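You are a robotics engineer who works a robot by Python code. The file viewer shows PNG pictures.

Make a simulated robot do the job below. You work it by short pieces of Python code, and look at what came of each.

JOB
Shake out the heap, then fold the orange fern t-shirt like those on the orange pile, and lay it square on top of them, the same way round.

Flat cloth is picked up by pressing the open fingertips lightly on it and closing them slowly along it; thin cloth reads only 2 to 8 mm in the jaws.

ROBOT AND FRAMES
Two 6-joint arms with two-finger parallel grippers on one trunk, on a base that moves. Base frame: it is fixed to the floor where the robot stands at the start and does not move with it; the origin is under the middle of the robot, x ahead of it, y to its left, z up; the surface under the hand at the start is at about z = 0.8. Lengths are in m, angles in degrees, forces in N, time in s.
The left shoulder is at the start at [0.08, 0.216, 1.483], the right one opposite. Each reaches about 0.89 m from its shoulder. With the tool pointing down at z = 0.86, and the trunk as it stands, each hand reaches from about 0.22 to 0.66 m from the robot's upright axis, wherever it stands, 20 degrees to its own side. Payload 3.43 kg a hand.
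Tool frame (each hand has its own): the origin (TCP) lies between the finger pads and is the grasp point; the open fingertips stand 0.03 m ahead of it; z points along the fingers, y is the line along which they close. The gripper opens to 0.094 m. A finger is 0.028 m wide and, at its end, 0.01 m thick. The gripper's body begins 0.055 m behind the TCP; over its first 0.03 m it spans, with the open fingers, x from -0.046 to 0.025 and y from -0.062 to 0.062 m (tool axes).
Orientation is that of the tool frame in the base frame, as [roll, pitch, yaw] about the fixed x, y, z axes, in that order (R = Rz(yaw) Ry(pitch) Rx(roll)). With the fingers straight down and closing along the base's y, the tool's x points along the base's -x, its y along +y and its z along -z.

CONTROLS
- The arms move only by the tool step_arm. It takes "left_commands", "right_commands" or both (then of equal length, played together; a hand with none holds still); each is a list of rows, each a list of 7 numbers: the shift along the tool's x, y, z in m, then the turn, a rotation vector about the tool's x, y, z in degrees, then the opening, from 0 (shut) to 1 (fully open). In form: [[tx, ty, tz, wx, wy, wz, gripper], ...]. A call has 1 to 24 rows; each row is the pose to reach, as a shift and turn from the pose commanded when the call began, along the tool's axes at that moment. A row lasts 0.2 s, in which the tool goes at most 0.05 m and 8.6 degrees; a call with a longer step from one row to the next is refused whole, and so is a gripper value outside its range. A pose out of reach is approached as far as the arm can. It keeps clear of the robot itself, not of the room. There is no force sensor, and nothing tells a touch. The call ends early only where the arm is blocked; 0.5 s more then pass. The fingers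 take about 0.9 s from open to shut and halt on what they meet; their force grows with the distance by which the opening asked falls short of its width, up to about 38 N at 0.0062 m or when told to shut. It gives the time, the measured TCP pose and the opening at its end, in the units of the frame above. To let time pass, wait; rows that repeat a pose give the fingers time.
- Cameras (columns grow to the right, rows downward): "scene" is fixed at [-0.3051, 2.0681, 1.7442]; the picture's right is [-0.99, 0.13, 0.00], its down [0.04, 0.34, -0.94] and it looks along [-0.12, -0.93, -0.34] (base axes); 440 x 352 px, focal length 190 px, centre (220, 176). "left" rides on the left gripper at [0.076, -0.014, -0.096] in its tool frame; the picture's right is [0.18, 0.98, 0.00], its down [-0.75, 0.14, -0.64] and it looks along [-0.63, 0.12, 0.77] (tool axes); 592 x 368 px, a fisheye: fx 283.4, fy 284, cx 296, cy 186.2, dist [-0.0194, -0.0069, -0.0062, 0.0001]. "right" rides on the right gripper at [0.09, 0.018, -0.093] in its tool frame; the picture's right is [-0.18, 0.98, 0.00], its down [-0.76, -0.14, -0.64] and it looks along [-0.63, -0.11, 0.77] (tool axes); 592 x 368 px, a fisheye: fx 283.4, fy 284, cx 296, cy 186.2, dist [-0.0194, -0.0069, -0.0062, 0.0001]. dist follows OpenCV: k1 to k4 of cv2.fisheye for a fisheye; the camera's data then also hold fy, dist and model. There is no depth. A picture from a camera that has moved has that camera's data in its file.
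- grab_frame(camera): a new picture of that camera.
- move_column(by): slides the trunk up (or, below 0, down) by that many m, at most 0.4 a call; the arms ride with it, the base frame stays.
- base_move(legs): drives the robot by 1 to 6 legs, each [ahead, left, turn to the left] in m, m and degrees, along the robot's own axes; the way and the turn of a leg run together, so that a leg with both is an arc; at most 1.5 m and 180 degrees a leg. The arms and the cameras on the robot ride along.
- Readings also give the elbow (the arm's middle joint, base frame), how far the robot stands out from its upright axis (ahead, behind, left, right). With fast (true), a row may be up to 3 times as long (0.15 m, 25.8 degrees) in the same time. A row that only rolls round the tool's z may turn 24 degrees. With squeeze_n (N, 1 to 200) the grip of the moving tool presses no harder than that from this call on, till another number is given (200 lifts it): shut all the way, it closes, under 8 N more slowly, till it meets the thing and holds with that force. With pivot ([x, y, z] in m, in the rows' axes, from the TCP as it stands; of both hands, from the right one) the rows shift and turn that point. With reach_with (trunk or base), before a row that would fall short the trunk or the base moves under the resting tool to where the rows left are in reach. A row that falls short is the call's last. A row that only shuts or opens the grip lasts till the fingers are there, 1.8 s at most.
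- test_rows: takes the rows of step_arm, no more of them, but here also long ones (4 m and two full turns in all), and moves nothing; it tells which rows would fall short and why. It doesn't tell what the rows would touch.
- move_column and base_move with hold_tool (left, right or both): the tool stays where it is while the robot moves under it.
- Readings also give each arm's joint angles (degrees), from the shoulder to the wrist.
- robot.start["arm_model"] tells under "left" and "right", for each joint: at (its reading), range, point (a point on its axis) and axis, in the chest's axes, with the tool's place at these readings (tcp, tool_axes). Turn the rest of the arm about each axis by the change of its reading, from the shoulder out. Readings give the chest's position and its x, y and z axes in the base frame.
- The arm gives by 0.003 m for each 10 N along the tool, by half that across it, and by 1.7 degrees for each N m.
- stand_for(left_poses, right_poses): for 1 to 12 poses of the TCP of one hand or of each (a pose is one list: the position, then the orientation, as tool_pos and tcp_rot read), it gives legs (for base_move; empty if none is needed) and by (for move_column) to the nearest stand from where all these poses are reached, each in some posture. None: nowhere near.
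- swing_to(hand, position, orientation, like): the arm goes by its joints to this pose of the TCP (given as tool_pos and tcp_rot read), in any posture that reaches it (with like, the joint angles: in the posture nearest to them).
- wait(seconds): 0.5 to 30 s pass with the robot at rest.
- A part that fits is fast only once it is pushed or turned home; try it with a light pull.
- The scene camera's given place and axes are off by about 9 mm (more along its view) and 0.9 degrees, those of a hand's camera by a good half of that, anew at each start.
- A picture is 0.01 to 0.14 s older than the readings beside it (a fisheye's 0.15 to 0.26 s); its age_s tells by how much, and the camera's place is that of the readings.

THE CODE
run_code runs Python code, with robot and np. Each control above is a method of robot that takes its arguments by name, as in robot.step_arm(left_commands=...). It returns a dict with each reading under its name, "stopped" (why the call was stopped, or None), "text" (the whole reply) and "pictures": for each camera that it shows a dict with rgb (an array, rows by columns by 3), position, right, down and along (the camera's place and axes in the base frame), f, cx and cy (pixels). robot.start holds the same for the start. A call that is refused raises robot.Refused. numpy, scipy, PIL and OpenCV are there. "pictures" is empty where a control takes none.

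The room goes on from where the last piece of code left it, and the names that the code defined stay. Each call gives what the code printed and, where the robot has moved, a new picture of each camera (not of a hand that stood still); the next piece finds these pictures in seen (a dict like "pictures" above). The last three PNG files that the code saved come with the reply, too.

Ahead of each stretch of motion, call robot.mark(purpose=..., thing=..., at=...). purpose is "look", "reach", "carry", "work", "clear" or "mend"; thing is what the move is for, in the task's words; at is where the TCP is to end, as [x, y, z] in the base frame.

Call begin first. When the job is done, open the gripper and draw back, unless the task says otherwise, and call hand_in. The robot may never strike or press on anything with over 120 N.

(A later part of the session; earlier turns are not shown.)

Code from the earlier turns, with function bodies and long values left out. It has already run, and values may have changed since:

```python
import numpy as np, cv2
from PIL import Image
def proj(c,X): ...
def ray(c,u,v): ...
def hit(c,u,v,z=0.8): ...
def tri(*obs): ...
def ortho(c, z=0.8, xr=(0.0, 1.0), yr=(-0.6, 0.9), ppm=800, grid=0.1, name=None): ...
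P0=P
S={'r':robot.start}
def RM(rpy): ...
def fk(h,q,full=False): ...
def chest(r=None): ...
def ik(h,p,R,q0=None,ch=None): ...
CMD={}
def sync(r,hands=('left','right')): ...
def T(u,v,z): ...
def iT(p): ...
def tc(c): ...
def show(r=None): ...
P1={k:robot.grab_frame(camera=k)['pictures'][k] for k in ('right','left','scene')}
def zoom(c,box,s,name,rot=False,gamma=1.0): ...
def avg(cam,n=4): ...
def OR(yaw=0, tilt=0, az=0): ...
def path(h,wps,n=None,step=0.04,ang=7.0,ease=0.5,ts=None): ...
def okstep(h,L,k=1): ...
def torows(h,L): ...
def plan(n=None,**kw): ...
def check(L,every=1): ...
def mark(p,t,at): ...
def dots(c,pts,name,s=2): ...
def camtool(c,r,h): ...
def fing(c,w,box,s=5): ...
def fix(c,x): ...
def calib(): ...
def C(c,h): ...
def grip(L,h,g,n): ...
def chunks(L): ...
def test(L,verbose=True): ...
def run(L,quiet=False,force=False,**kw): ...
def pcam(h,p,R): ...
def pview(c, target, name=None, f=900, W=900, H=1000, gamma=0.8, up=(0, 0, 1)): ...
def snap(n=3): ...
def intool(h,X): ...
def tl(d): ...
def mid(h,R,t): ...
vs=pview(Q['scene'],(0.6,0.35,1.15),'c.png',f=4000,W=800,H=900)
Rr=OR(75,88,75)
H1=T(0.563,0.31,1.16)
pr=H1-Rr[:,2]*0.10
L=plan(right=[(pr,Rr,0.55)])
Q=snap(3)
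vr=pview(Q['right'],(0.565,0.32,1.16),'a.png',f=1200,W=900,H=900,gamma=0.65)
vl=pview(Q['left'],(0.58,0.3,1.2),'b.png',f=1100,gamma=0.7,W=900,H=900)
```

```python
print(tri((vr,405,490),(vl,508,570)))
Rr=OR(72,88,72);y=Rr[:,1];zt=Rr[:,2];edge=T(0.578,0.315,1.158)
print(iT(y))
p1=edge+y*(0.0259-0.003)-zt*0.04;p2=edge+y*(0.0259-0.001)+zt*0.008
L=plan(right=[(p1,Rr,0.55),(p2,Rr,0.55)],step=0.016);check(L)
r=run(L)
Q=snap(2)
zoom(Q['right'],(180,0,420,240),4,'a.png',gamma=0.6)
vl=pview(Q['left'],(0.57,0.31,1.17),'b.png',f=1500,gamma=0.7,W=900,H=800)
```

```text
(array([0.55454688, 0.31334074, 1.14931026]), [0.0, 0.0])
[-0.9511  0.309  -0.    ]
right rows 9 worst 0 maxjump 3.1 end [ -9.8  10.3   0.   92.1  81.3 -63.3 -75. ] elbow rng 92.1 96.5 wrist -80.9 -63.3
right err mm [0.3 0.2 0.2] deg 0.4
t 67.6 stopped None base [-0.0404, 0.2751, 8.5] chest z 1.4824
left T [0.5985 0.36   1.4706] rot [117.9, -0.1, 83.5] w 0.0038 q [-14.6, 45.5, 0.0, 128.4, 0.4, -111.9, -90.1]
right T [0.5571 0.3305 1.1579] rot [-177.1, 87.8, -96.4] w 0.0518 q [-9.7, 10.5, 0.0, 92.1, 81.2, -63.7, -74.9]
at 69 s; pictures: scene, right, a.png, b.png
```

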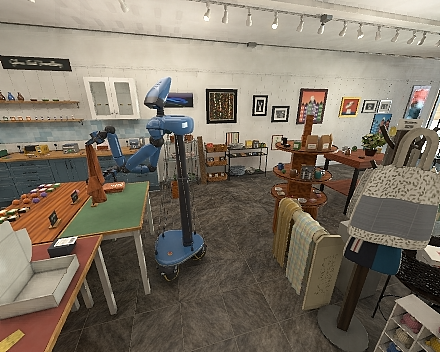

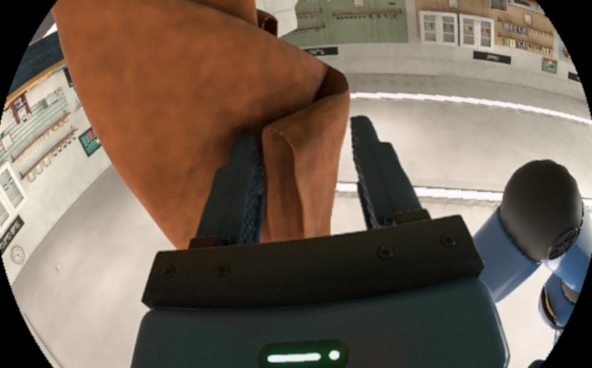

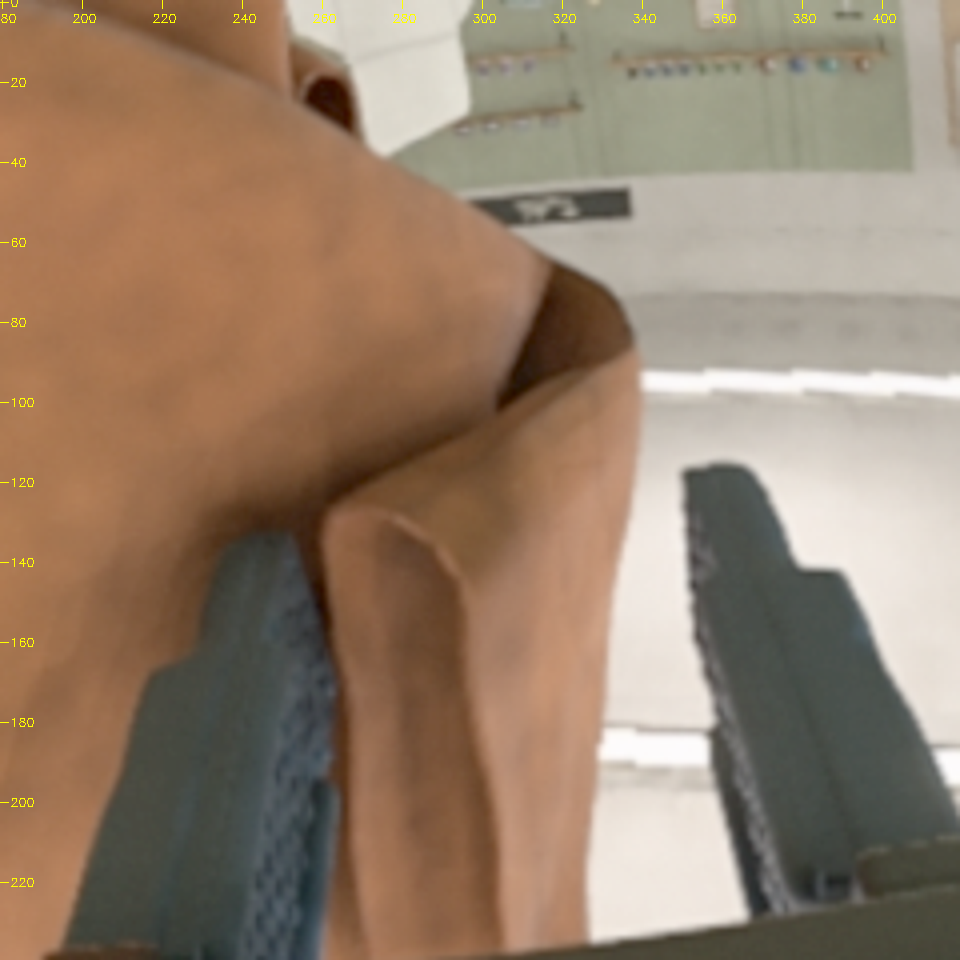

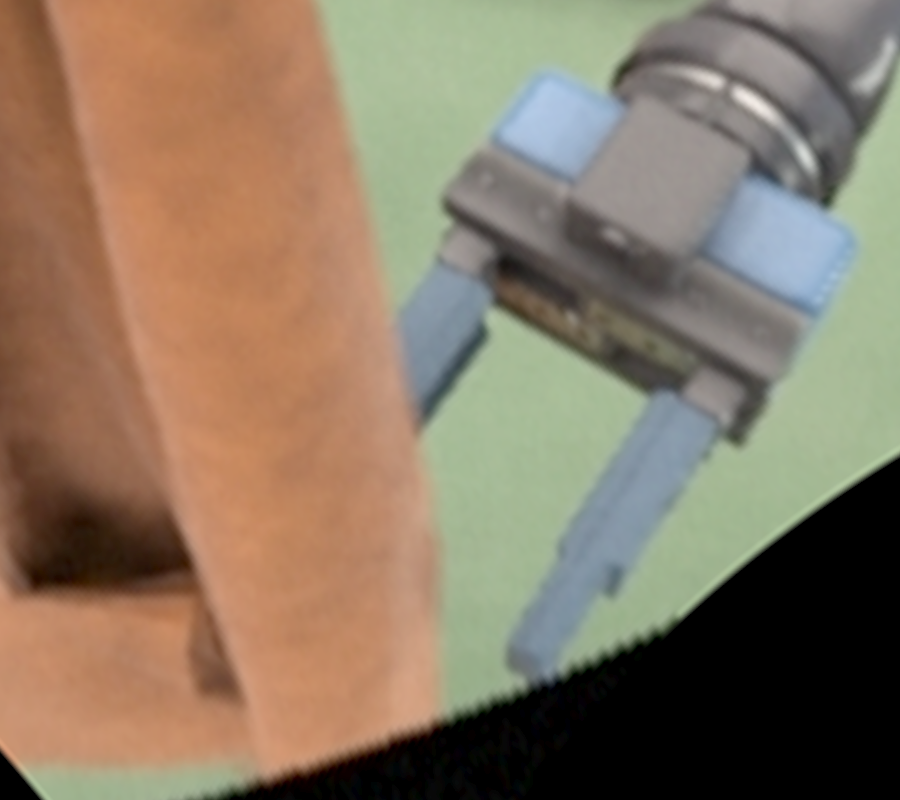

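```python
X,e=tri((Q['right'],294,146),(vl,438,535));print(X,e,intool('right',X))
X,e=tri((Q['right'],350,116),(vl,510,668));print('tip',X,e,intool('right',X))
for zz in (0,0.01,0.02,0.03):
    c=Q['right'];p,R=np.array(S['r']['right_tool_pos']),RM(S['r']['right_tcp_rot']);n=iT(R[:,2]);o=iT(p)+n*zz
    for uv in ((294,146),(268,127)):
        d=ray(c,*uv);X=c['position']+d*((o-c['position'])@n)/(d@n);print(zz,uv,intool('right',X),X.round(3),proj(vl,X).round())
```

```text
[0.56490582 0.33706366 1.14549579] [0.0011, 0.0011] [ 0.0121 -0.0055  0.0091]
tip [0.54053435 0.36356921 1.14212955] [0.0007, 0.0007] [0.0147 0.0258 0.0271]
0 (294, 146) [ 0.018  -0.0034  0.    ] [0.56  0.329 1.14 ] [467. 520.]
0 (268, 127) [ 0.029  -0.0123  0.    ] [0.568 0.326 1.129] [440. 515.]
0.01 (294, 146) [ 0.0119 -0.0045  0.01  ] [0.564 0.338 1.146] [442. 543.]
0.01 (268, 127) [ 0.024  -0.0142  0.01  ] [0.573 0.335 1.134] [412. 537.]
0.02 (294, 146) [ 0.0059 -0.0055  0.02  ] [0.568 0.348 1.151] [416. 567.]
0.02 (268, 127) [ 0.019  -0.0161  0.02  ] [0.578 0.344 1.138] [384. 559.]
0.03 (294, 146) [-0.0002 -0.0066  0.03  ] [0.572 0.357 1.157] [388. 592.]
0.03 (268, 127) [ 0.014 -0.018  0.03 ] [0.583 0.353 1.143] [354. 582.]
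at 69 s; pictures: none, as the robot has not moved
```

```python
p,R=CMD['right']
L={'right':[(tl((0.004,-0.003,0.004)),R,0.45),(tl((0.007,-0.006,0.007)),R,0.3),(tl((0.007,-0.008,0.007)),R,0.15),(tl((0.007,-0.009,0.007)),R,0.0)]}
r=run(L)
zoom(C(avg('right',1),'right'),(180,0,420,240),3,'a.png',gamma=0.6)
assert 0.002<r['right_grip_width']<0.007
RL=OR(-100,70,-10);RR=OR(100,70,10)
L=plan(left=[(T(0.59,0.40,1.455),mid('left',RL,0.5),0),(T(0.57,0.455,1.42),RL,0)],right=[(T(0.555,0.21,1.235),mid('right',RR,0.4),0),(T(0.57,0.155,1.42),RR,0)]);check(L)
print([round(float(np.linalg.norm(a[0]+a[1][:,2]*.02-b[0]-b[1][:,2]*.02)),3) for a,b in zip(L['left'],L['right'])])
test(L)
```

```text
right err mm [ 0.2 -0.1  0.1] deg 0.2
t 71.9 stopped None base [-0.0404, 0.2751, 8.5] chest z 1.4824
left T [0.5985 0.3598 1.4706] rot [117.9, -0.1, 83.5] w 0.0038 q [-14.6, 45.5, 0.0, 128.4, 0.4, -111.9, -90.1]
right T [0.5677 0.3339 1.1506] rot [-177.6, 87.9, -97.3] w 0.0026 q [-10.0, 11.9, 0.0, 88.8, 81.9, -62.7, -76.9]
left rows 16 worst 0 maxjump 1.3 end [  -1.3   29.2    0.   140.7    8.4 -100.   -91.6] elbow rng 128.6 140.7 wrist -111.2 -100.0
right rows 16 worst 0 maxjump 6.2 end [-10.9  29.4   0.  139.9  -1.  -99.3 -89.8] elbow rng 92.6 139.9 wrist -99.3 -64.1
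[0.308, 0.302, 0.296, 0.291, 0.287, 0.284, 0.28, 0.276, 0.273, 0.273, 0.274, 0.277, 0.281, 0.285, 0.29, 0.293]
every row is in reach
at 73 s; pictures: scene, right, a.png
```

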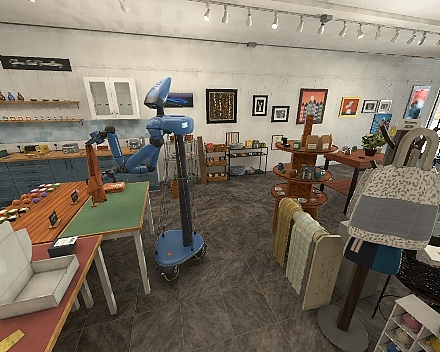

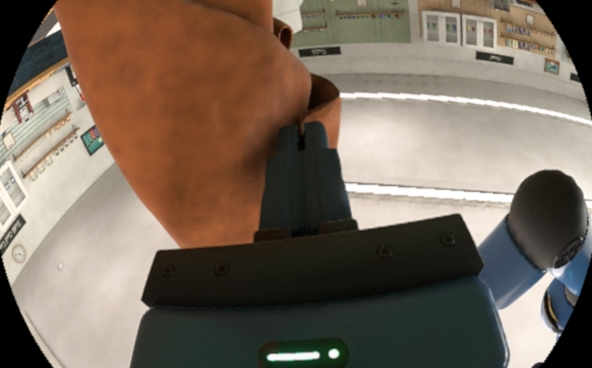

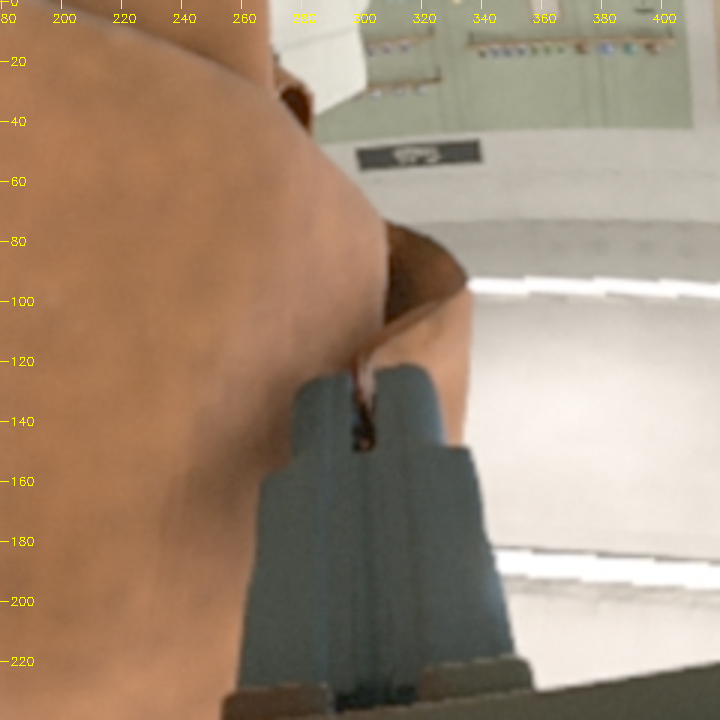

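```python
mark('work','shake out the t-shirt: spread its hem between both hands',T(0.57,0.155,1.42))
r=run(L)
robot.wait(seconds=1)
Q=snap(1)
vl=pview(Q['left'],(0.6,0.3,1.28),'a.png',f=420,gamma=0.7,W=1000,H=800)
vr=pview(Q['right'],(0.6,0.3,1.28),'b.png',f=420,W=1000,H=800,gamma=0.7)
vs=pview(Q['scene'],(0.58,0.3,1.17),'c.png',f=2400,W=800,H=900)
```

```text
left err mm [-1.1 -0.2  0.8] deg 0.2
right err mm [-0.7 -0.5  0.3] deg 0.2
t 77.3 stopped None base [-0.0404, 0.2752, 8.5] chest z 1.4824
left T [0.5689 0.4548 1.4208] rot [110.1, 0.0, 88.2] w 0.0037 q [-1.2, 29.4, 0.0, 140.9, 8.8, -100.5, -91.6]
right T [0.5693 0.1545 1.4203] rot [-110.0, 0.0, -71.4] w 0.0025 q [-10.7, 29.4, 0.0, 140.1, -0.6, -99.5, -89.9]
at 79 s; pictures: scene, right, left, a.png, b.png, c.png
```

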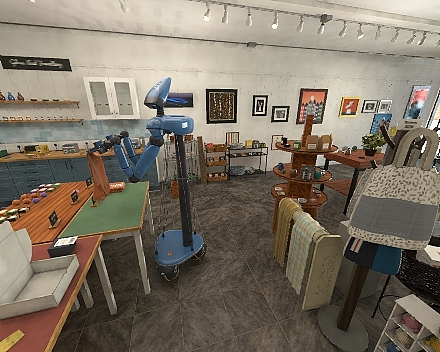

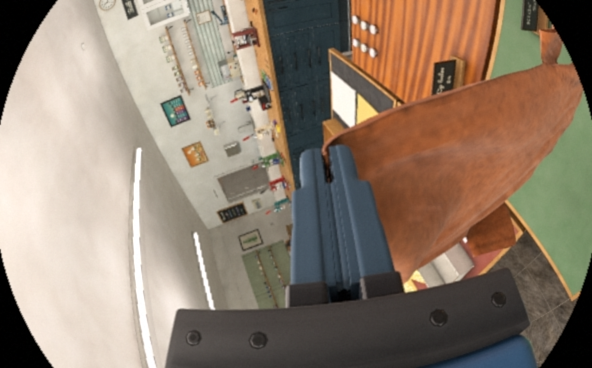

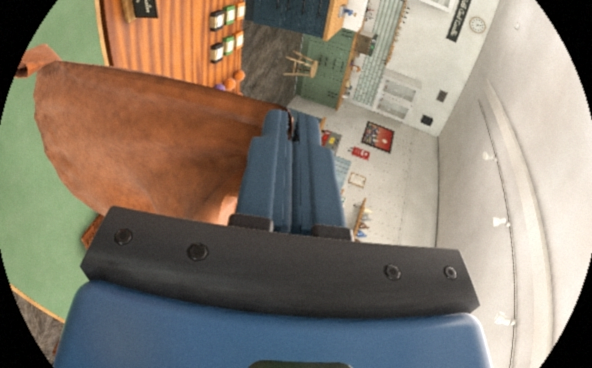

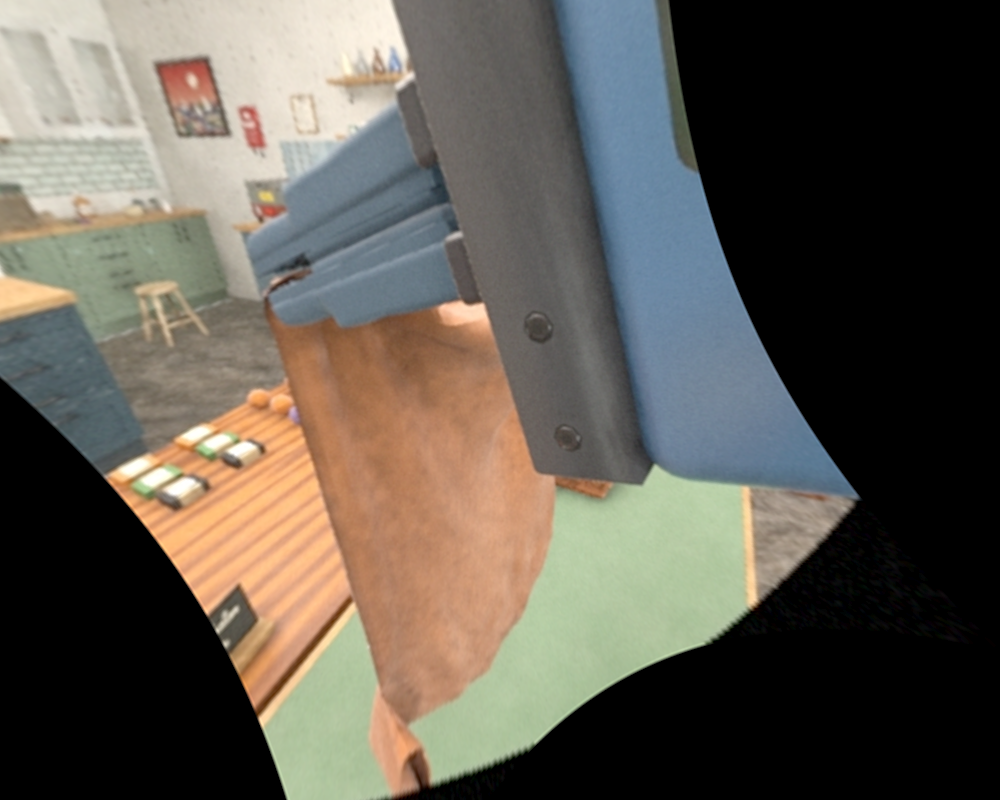

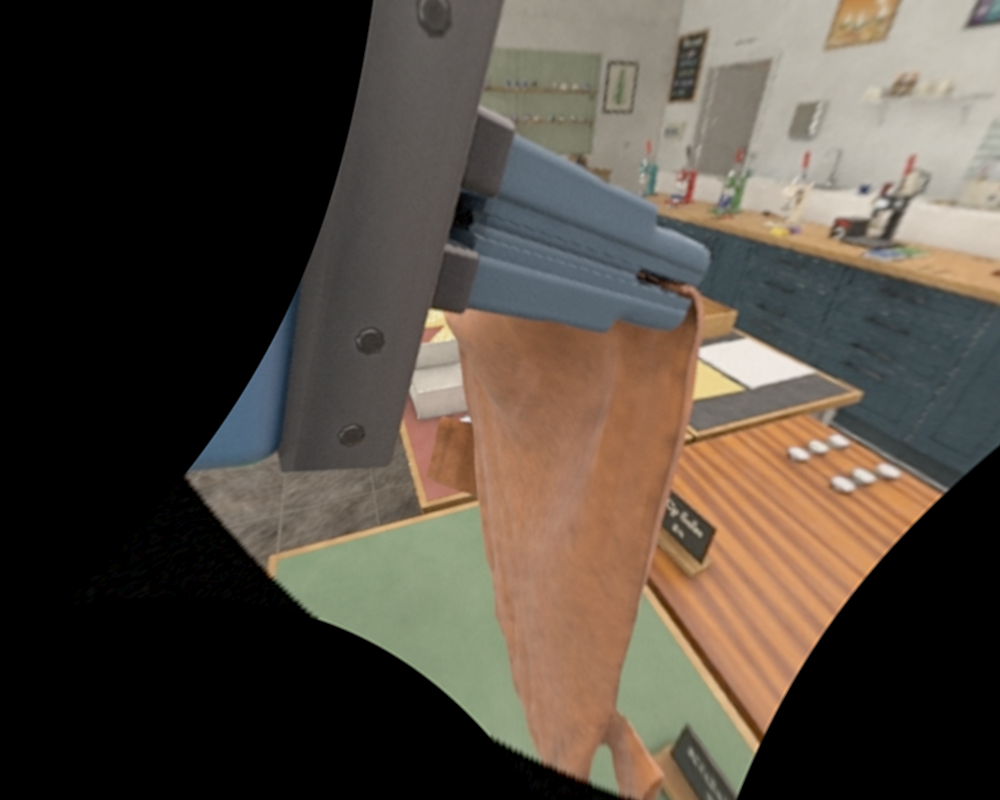

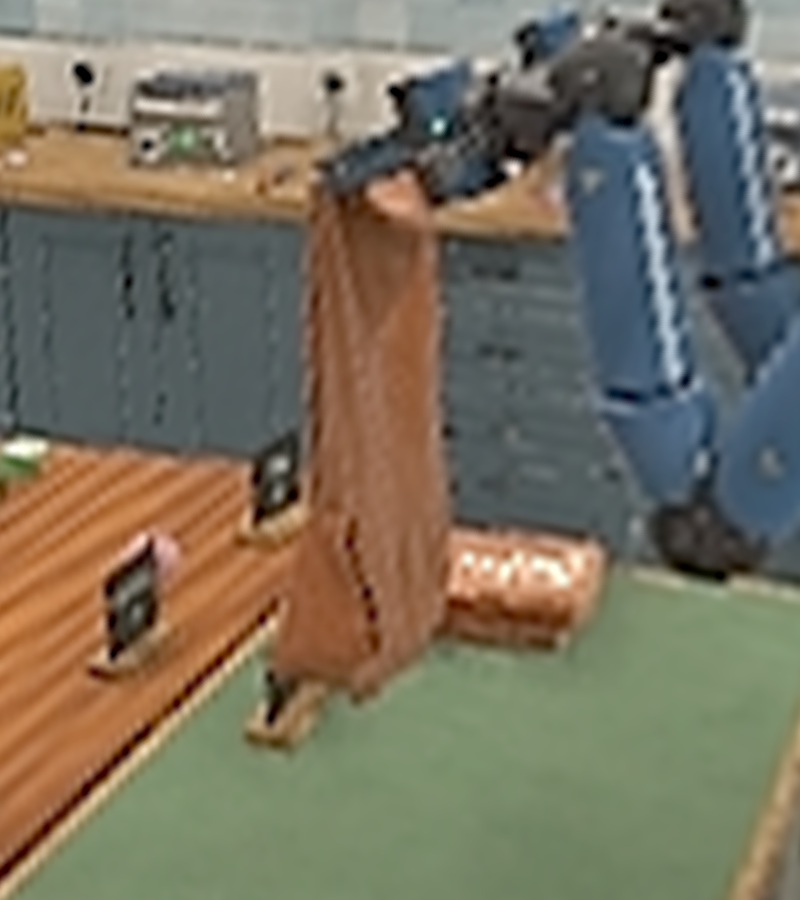

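```python
def two(u,z,tilt,vc=0.305,w=0.312,az=8,g=0):
    # tips (2 cm points) at u,z
    RL=OR(-90-az,tilt,-az);RR=OR(90+az,tilt,az)
    return (T(u,vc+w/2,z)-RL[:,2]*0.02,RL,g),(T(u,vc-w/2,z)-RR[:,2]*0.02,RR,g)
up=two(0.59,1.43,70);dn=two(0.61,1.32,58)
seq=[up,up,dn,dn,up,up,dn,dn,up,up]
L={'left':[s[0] for s in seq],'right':[s[1] for s in seq]};check(L)
mark('work','shake out the t-shirt',up[0][0])
r=run(L,fast=True)
robot.wait(seconds=2)
Q=snap(1)
vl=pview(Q['left'],(0.6,0.3,1.28),'a.png',f=420,gamma=0.7,W=1000,H=800)
vr=pview(Q['right'],(0.6,0.3,1.28),'b.png',f=420,W=1000,H=800,gamma=0.7)
vs=pview(Q['scene'],(0.58,0.3,1.17),'c.png',f=2400,W=800,H=900)
```

```text
left rows 10 worst 0 maxjump 9.0 end [  -0.9   32.4    0.   140.5    7.  -102.9  -90.9] elbow rng 132.4 140.5 wrist -102.9 -97.9
right rows 10 worst 0 maxjump 8.8 end [ -10.5   32.6    0.   139.7   -2.6 -102.3  -89.7] elbow rng 131.6 139.7 wrist -102.3 -97.4
left err mm [-2.8 -0.2  1.3] deg 0.2
right err mm [-2.   0.1  0.6] deg 0.2
t 83.0 stopped None base [-0.0404, 0.2751, 8.5] chest z 1.4824
left T [0.5686 0.4634 1.4381] rot [109.9, 0.1, 90.6] w 0.0037 q [-1.1, 32.5, 0.0, 141.0, 6.6, -103.5, -90.7]
right T [0.5694 0.1465 1.4374] rot [-109.8, 0.0, -73.7] w 0.0025 q [-10.5, 32.5, 0.0, 140.1, -2.6, -102.4, -89.6]
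at 86 s; pictures: scene, right, left, a.png, b.png, c.png
```

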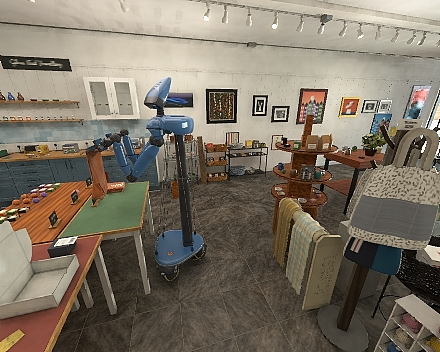

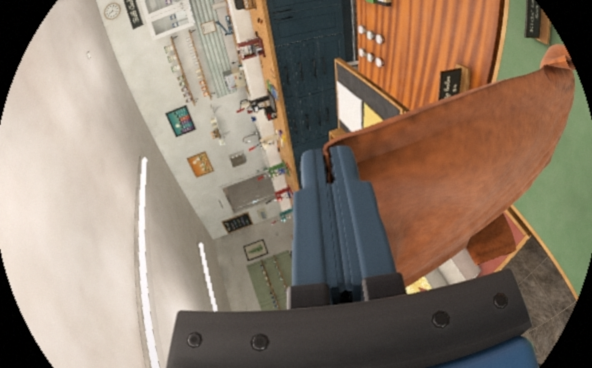

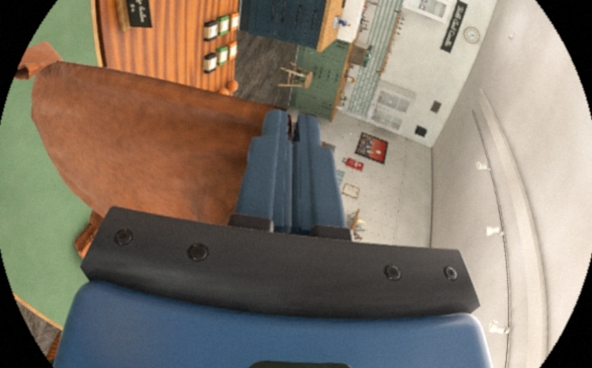

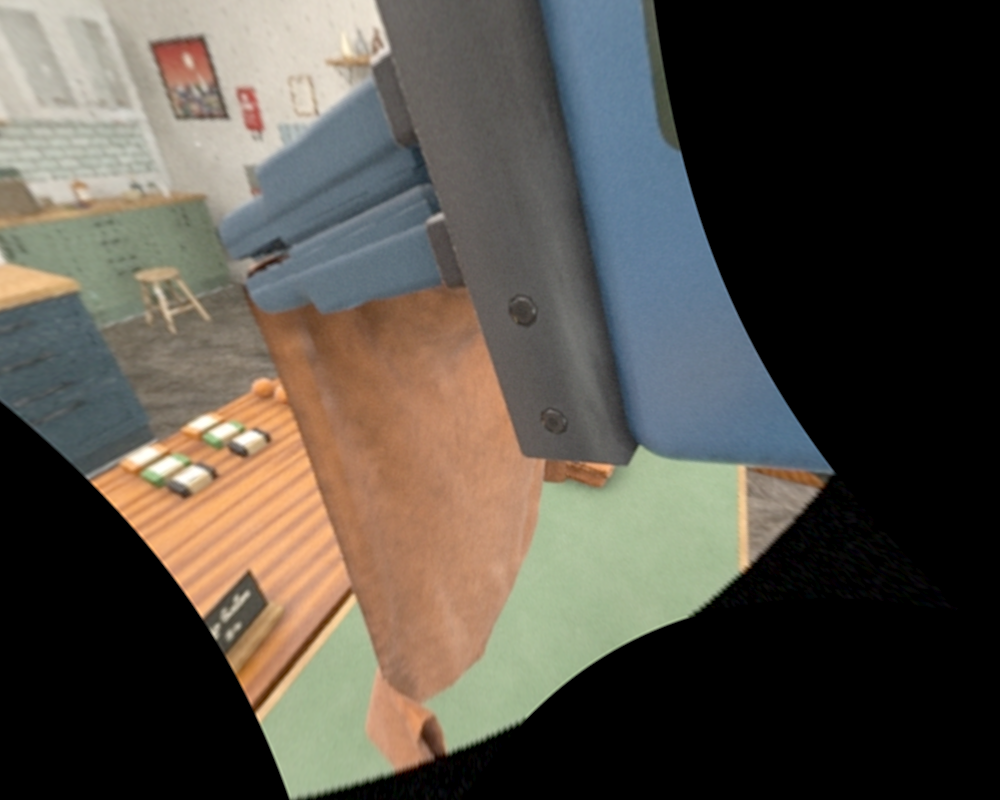

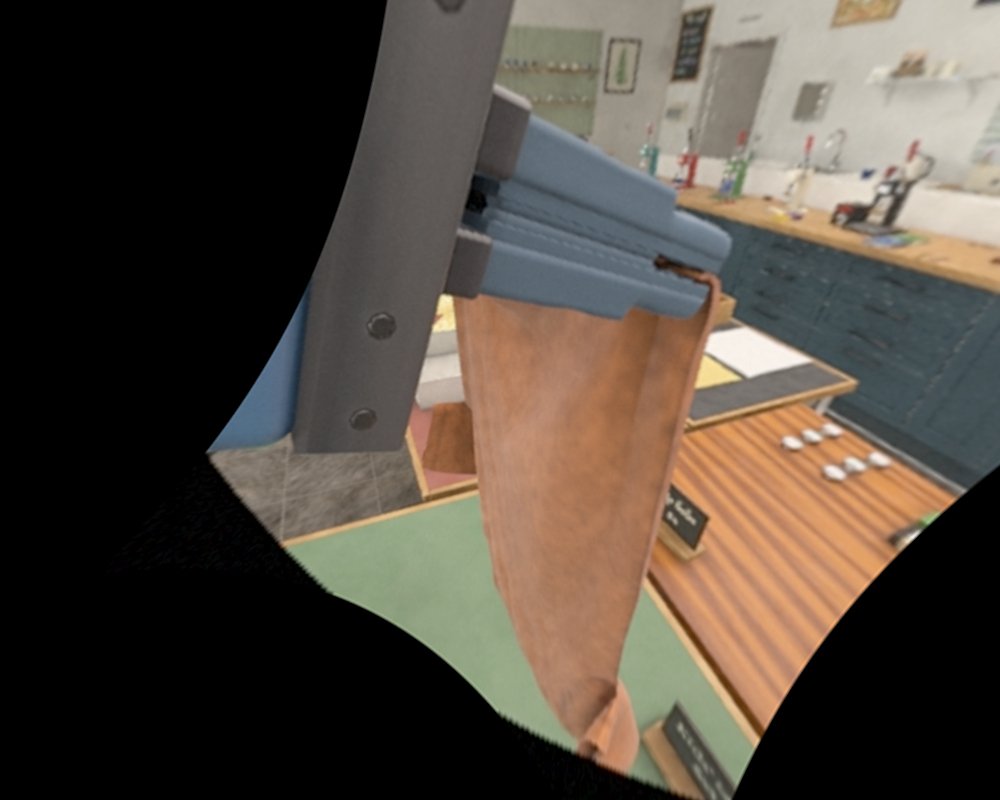

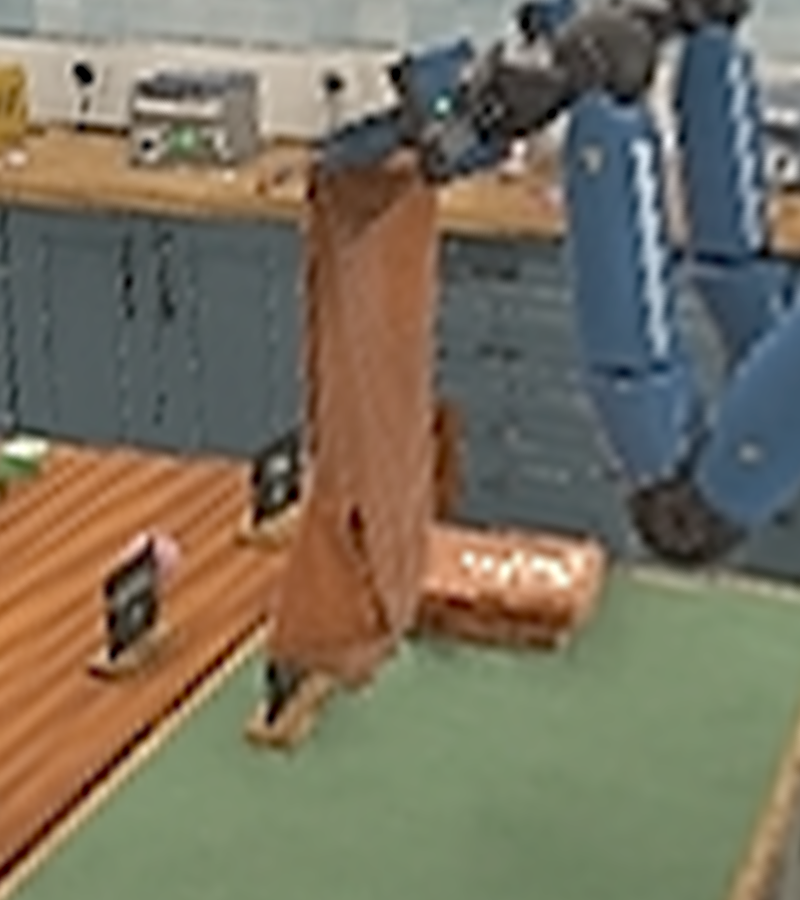

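```python
def onplane(c,u,v,axis,val):
    d=ray(c,u,v);return (c['position']+d*(val-c['position'][axis])/d[axis]).round(3)
print('tip',onplane(vs,313,172,1,0.46),'bottom',onplane(vs,355,688,1,0.37),'armpit',onplane(vs,312,500,1,0.47),'sleeve',onplane(vs,275,655,1,0.53))
ortho(Q['scene'],0.0,(-1.5,0.8),(-0.8,1.4),400,0.2,'a.png');
```

```text
tip [0.595 0.46  1.427] bottom [0.596 0.37  0.985] armpit [0.595 0.47  1.178] sleeve [0.604 0.53  1.074]
at 86 s; pictures: a.png
```

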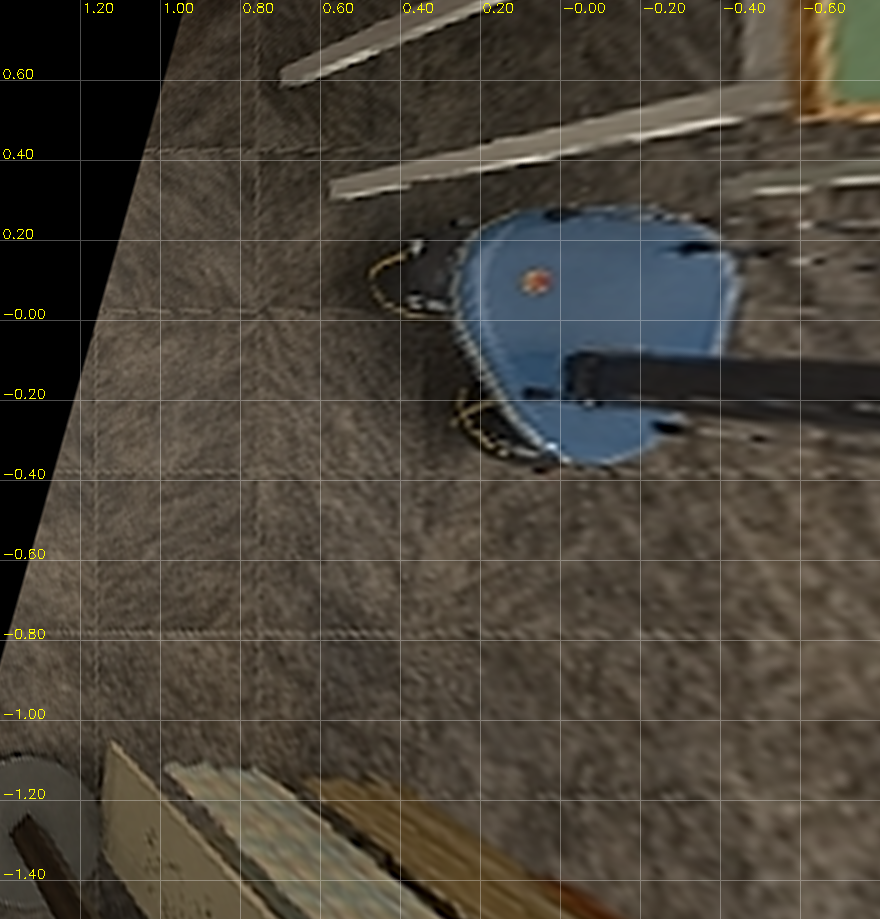

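```python
VC=0.365
mark('carry','t-shirt: lay it flat, face down, on the table',T(0.735,VC,0.84))
def settle():
    r=robot.wait(seconds=0.5);sync(r);return r
r=robot.base_move(legs=[[-0.33,0.03,0]]);sync(r);show()
def two2(wps,**kw):
    P=[two(*w[:3],vc=w[3] if len(w)>3 else VC) for w in wps];return plan(left=[p[0] for p in P],right=[p[1] for p in P],**kw)
L=two2([(0.225,1.36,62,0.35),(0.21,1.20,48)],step=0.035);check(L)
r=run(L)
r=robot.move_column(by=-0.2);sync(r);show()
Q=snap(1)
vl=pview(Q['left'],(0.23,VC,0.85),'a.png',f=420,gamma=0.7,W=1000,H=800)
vr=pview(Q['right'],(0.23,VC,0.85),'b.png',f=420,W=1000,H=800,gamma=0.7)
vs=pview(Q['scene'],(0.25,VC,0.85),'c.png',f=2000,W=900,H=900)
```

```text
t 88.8 stopped None base [-0.3677, 0.2541, 9.0] chest z 1.4824
left T [0.2353 0.4944 1.4399] rot [109.7, 0.1, 90.7] w 0.0037 q [-1.1, 32.5, 0.0, 141.1, 6.6, -103.5, -90.7]
right T [0.2363 0.1782 1.4394] rot [-109.6, 0.0, -73.7] w 0.0025 q [-10.7, 32.5, 0.0, 140.1, -2.8, -102.4, -89.6]
left rows 8 worst 0 maxjump 4.7 end [  3.5   5.4   0.  135.7   8.6 -93.9 -97.3] elbow rng 135.7 144.0 wrist -105.4 -93.9
right rows 8 worst 0 maxjump 4.4 end [-17.    7.    0.  133.6  -6.7 -93.1 -84.2] elbow rng 133.6 142.5 wrist -104.4 -93.1
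left err mm [ 4.9 -2.1 -1.1] deg 0.1
right err mm [ 4.2 -0.8 -2.3] deg 0.1
t 92.0 stopped None base [-0.3701, 0.2587, 8.5] chest z 1.4824
left T [0.2001 0.521  1.2123] rot [132.1, 0.0, 90.5] w 0.0037 q [3.2, 5.5, 0.0, 135.8, 8.4, -94.0, -97.0]
right T [0.1995 0.2062 1.2111] rot [-132.0, -0.1, -73.6] w 0.0025 q [-17.1, 6.8, 0.0, 133.7, -7.0, -92.8, -84.2]
t 95.2 stopped None base [-0.37, 0.2587, 8.5] chest z 1.2823
left T [0.1999 0.5205 1.0123] rot [132.1, 0.0, 90.5] w 0.0037 q [3.1, 5.5, 0.0, 135.8, 8.3, -93.9, -96.9]
right T [0.1995 0.2059 1.0123] rot [-132.3, 0.1, -73.6] w 0.0025 q [-16.9, 7.2, 0.0, 133.7, -6.6, -93.5, -84.3]
at 96 s; pictures: scene, right, left, a.png, b.png, c.png
```

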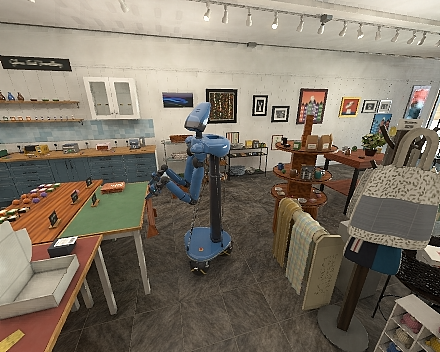

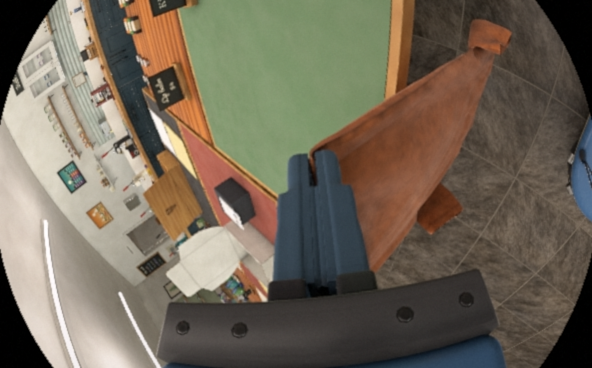

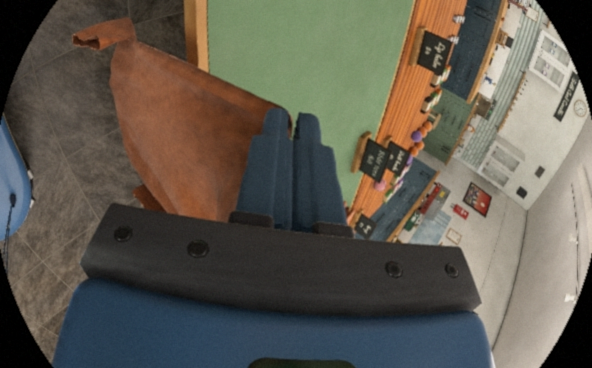

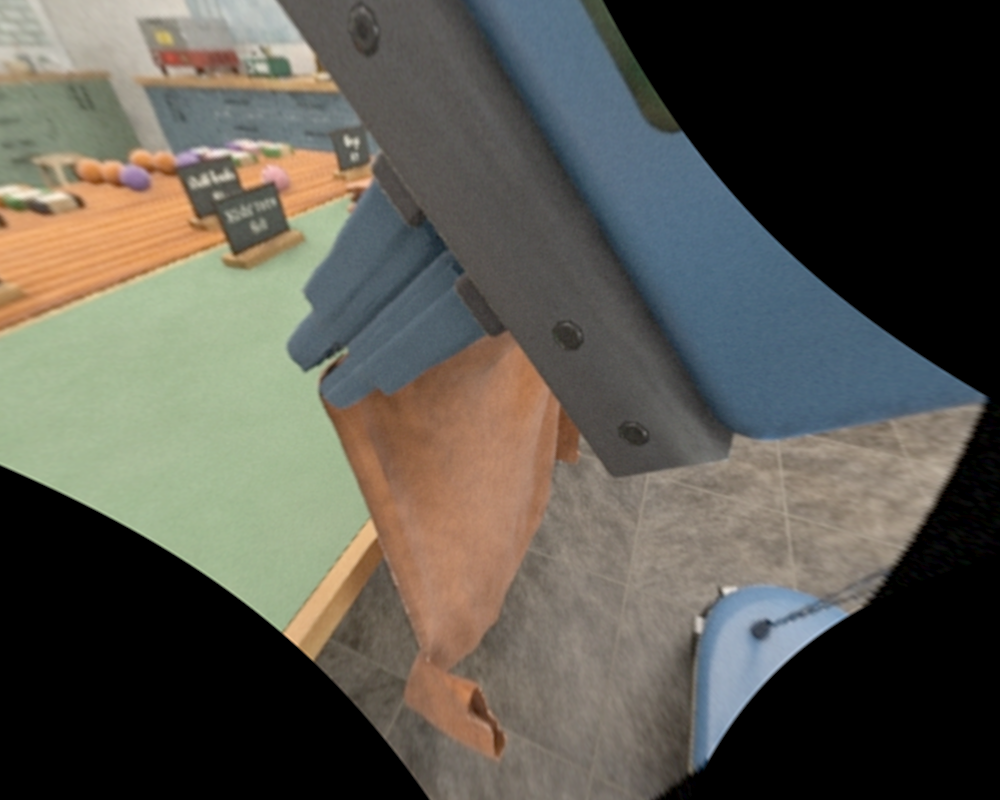

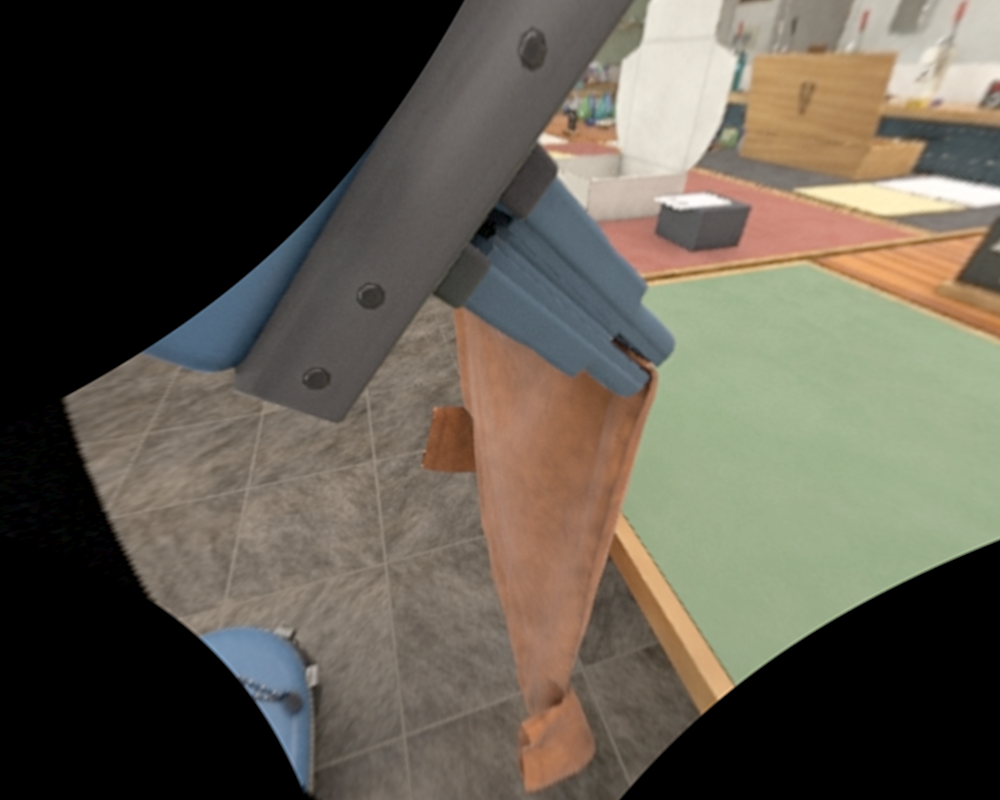

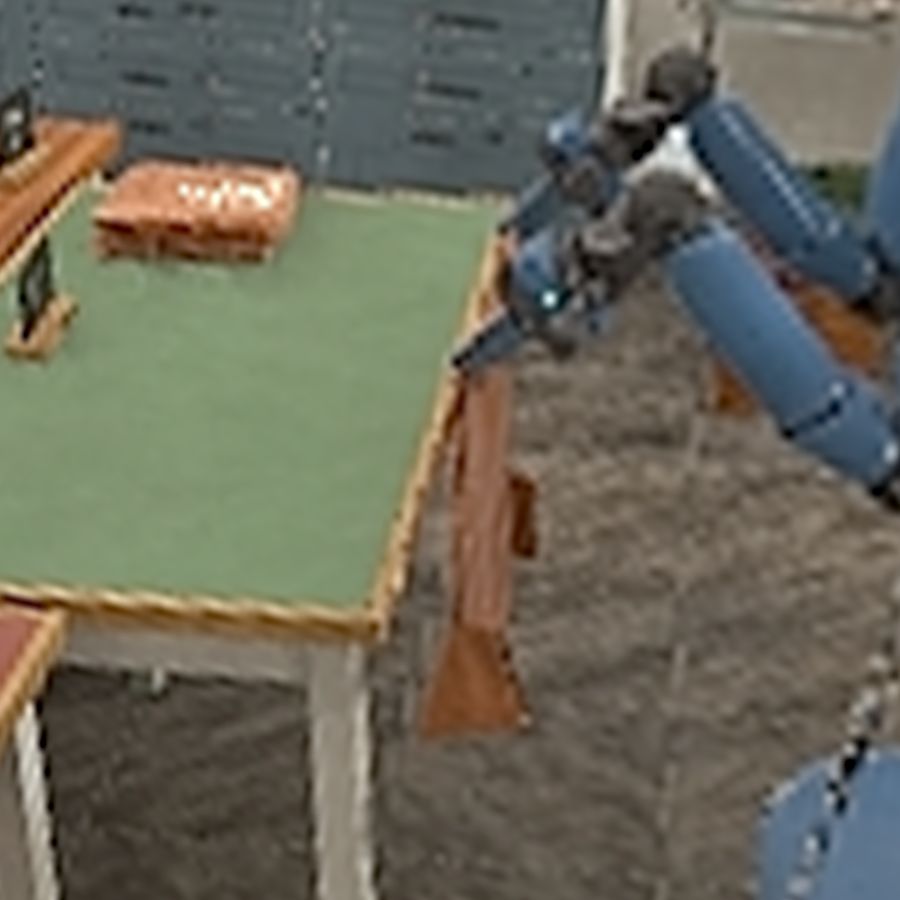

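```python
r=robot.base_move(legs=[[0.34,0,0]]);settle();show()
L=two2([(0.625,0.90,34),(0.70,0.845,20),(0.735,0.828,12)],step=0.02,ang=4);check(L)
r=run(L)
Q=snap(2)
ortho(Q['left'],0.803,(0.2,0.9),(0.0,0.75),1200,0.05,'a.png');ortho(Q['right'],0.803,(0.2,0.9),(0.0,0.75),1200,0.05,'b.png')
vs=pview(Q['scene'],(0.5,VC,0.82),'c.png',f=2600,W=1100,H=800)
```

```text
t 99.9 stopped None base [-0.0429, 0.3088, 8.4] chest z 1.2823
left T [0.5338 0.5188 1.0117] rot [132.2, 0.0, 90.2] w 0.0038 q [3.2, 5.5, 0.0, 135.7, 8.4, -93.9, -97.0]
right T [0.5315 0.2035 1.0117] rot [-132.3, 0.1, -73.9] w 0.0025 q [-16.9, 7.1, 0.0, 133.7, -6.6, -93.4, -84.2]
left rows 16 worst 0 maxjump 7.9 end [  0.4  45.6   0.   49.6   1.7 -83.4 -98.3] elbow rng 49.6 133.8 wrist -93.4 -83.4
right rows 16 worst 0 maxjump 8.5 end [-10.3  48.6   0.   44.   -0.5 -80.6 -87.7] elbow rng 44.0 131.8 wrist -92.9 -80.6
left err mm [ 0.4 -0.4 -0.7] deg 0.1
right err mm [ 1.  -0.9 -0.8] deg 0.2
t 104.8 stopped None base [-0.0428, 0.3088, 8.4] chest z 1.2823
left T [0.7313 0.5212 0.8469] rot [167.9, -0.1, 90.4] w 0.0037 q [0.3, 45.5, 0.0, 49.9, 1.6, -83.4, -98.2]
right T [0.7319 0.2075 0.8468] rot [-168.0, -0.2, -73.5] w 0.0025 q [-10.3, 48.7, 0.0, 43.8, -0.6, -80.5, -87.9]
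at 106 s; pictures: scene, right, left, a.png, b.png, c.png
```

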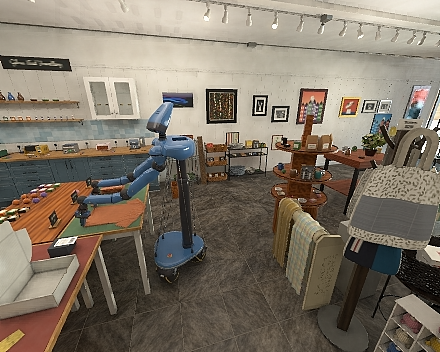

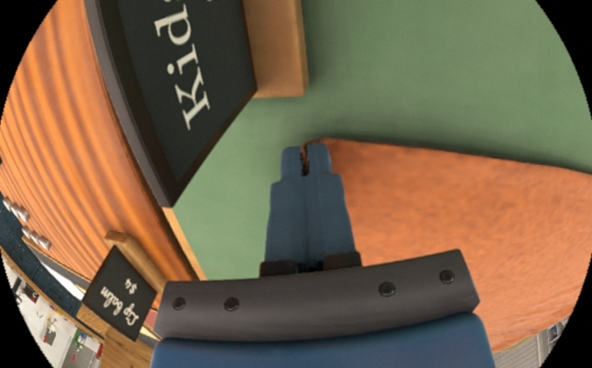

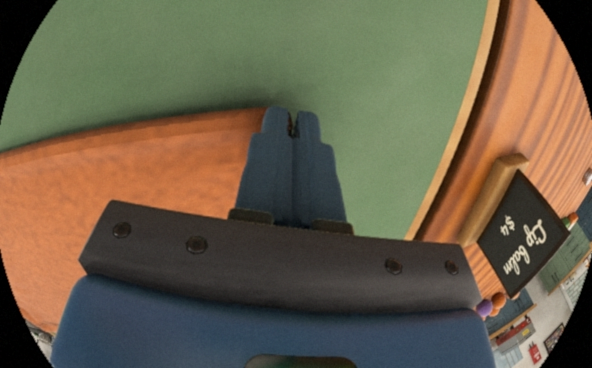

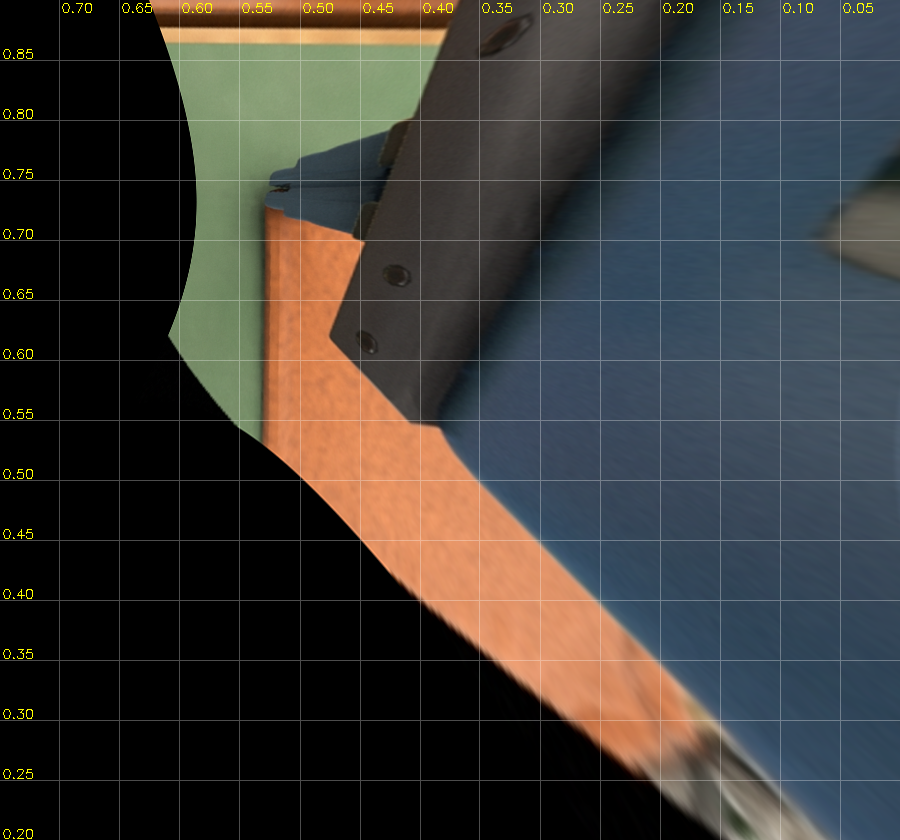

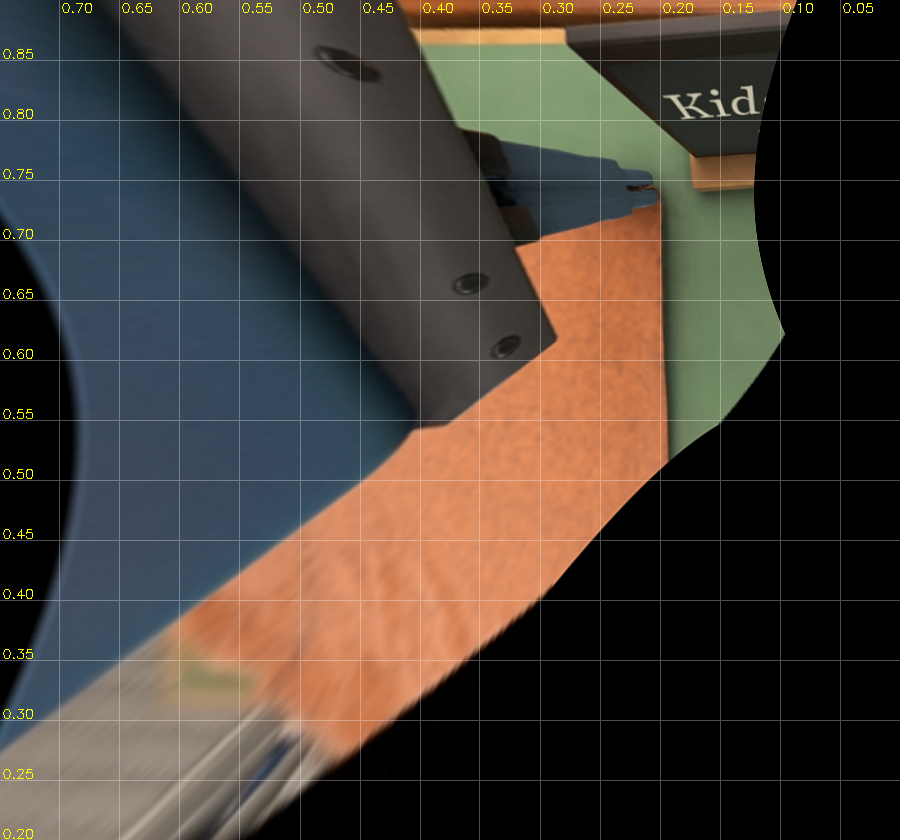

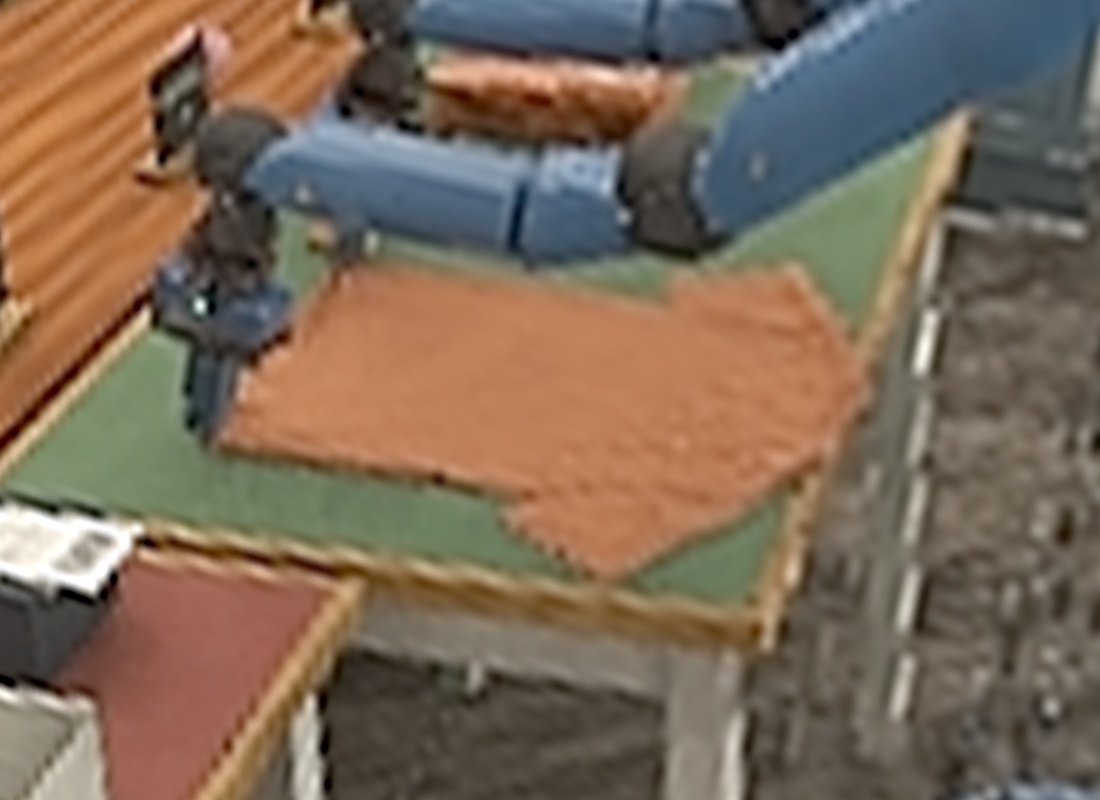

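```python
a,b,l0=C(P0['right'],'right'),C(P1['right'],'right'),C(P0['left'],'left')
rows=[]
for z in (0.845,0.852,0.859):
    rows.append(np.vstack([ortho(c,z,(0.52,0.82),(-0.37,-0.07),1300,0.05) for c in (a,b,l0)]))
Image.fromarray(np.hstack(rows)).save('a.png')
Qh=Q
zoom(P1['right'],(200,210,290,300),8,'b.png',gamma=0.6)
print(tri((b,251.5,284),(Q['right'],172,207)),tri((b,254,243),(Q['right'],257,90)),tri((b,262,247),(Q['right'],303,97)))
```

```text
(array([0.77102052, 0.174357  , 0.89108213]), [0.0006, 0.0006]) (array([0.76796167, 0.16951528, 0.81146104]), [0.0029, 0.0029]) (array([0.74943018, 0.17832677, 0.82562138]), [0.0159, 0.0159])
at 106 s; pictures: a.png, b.png
```

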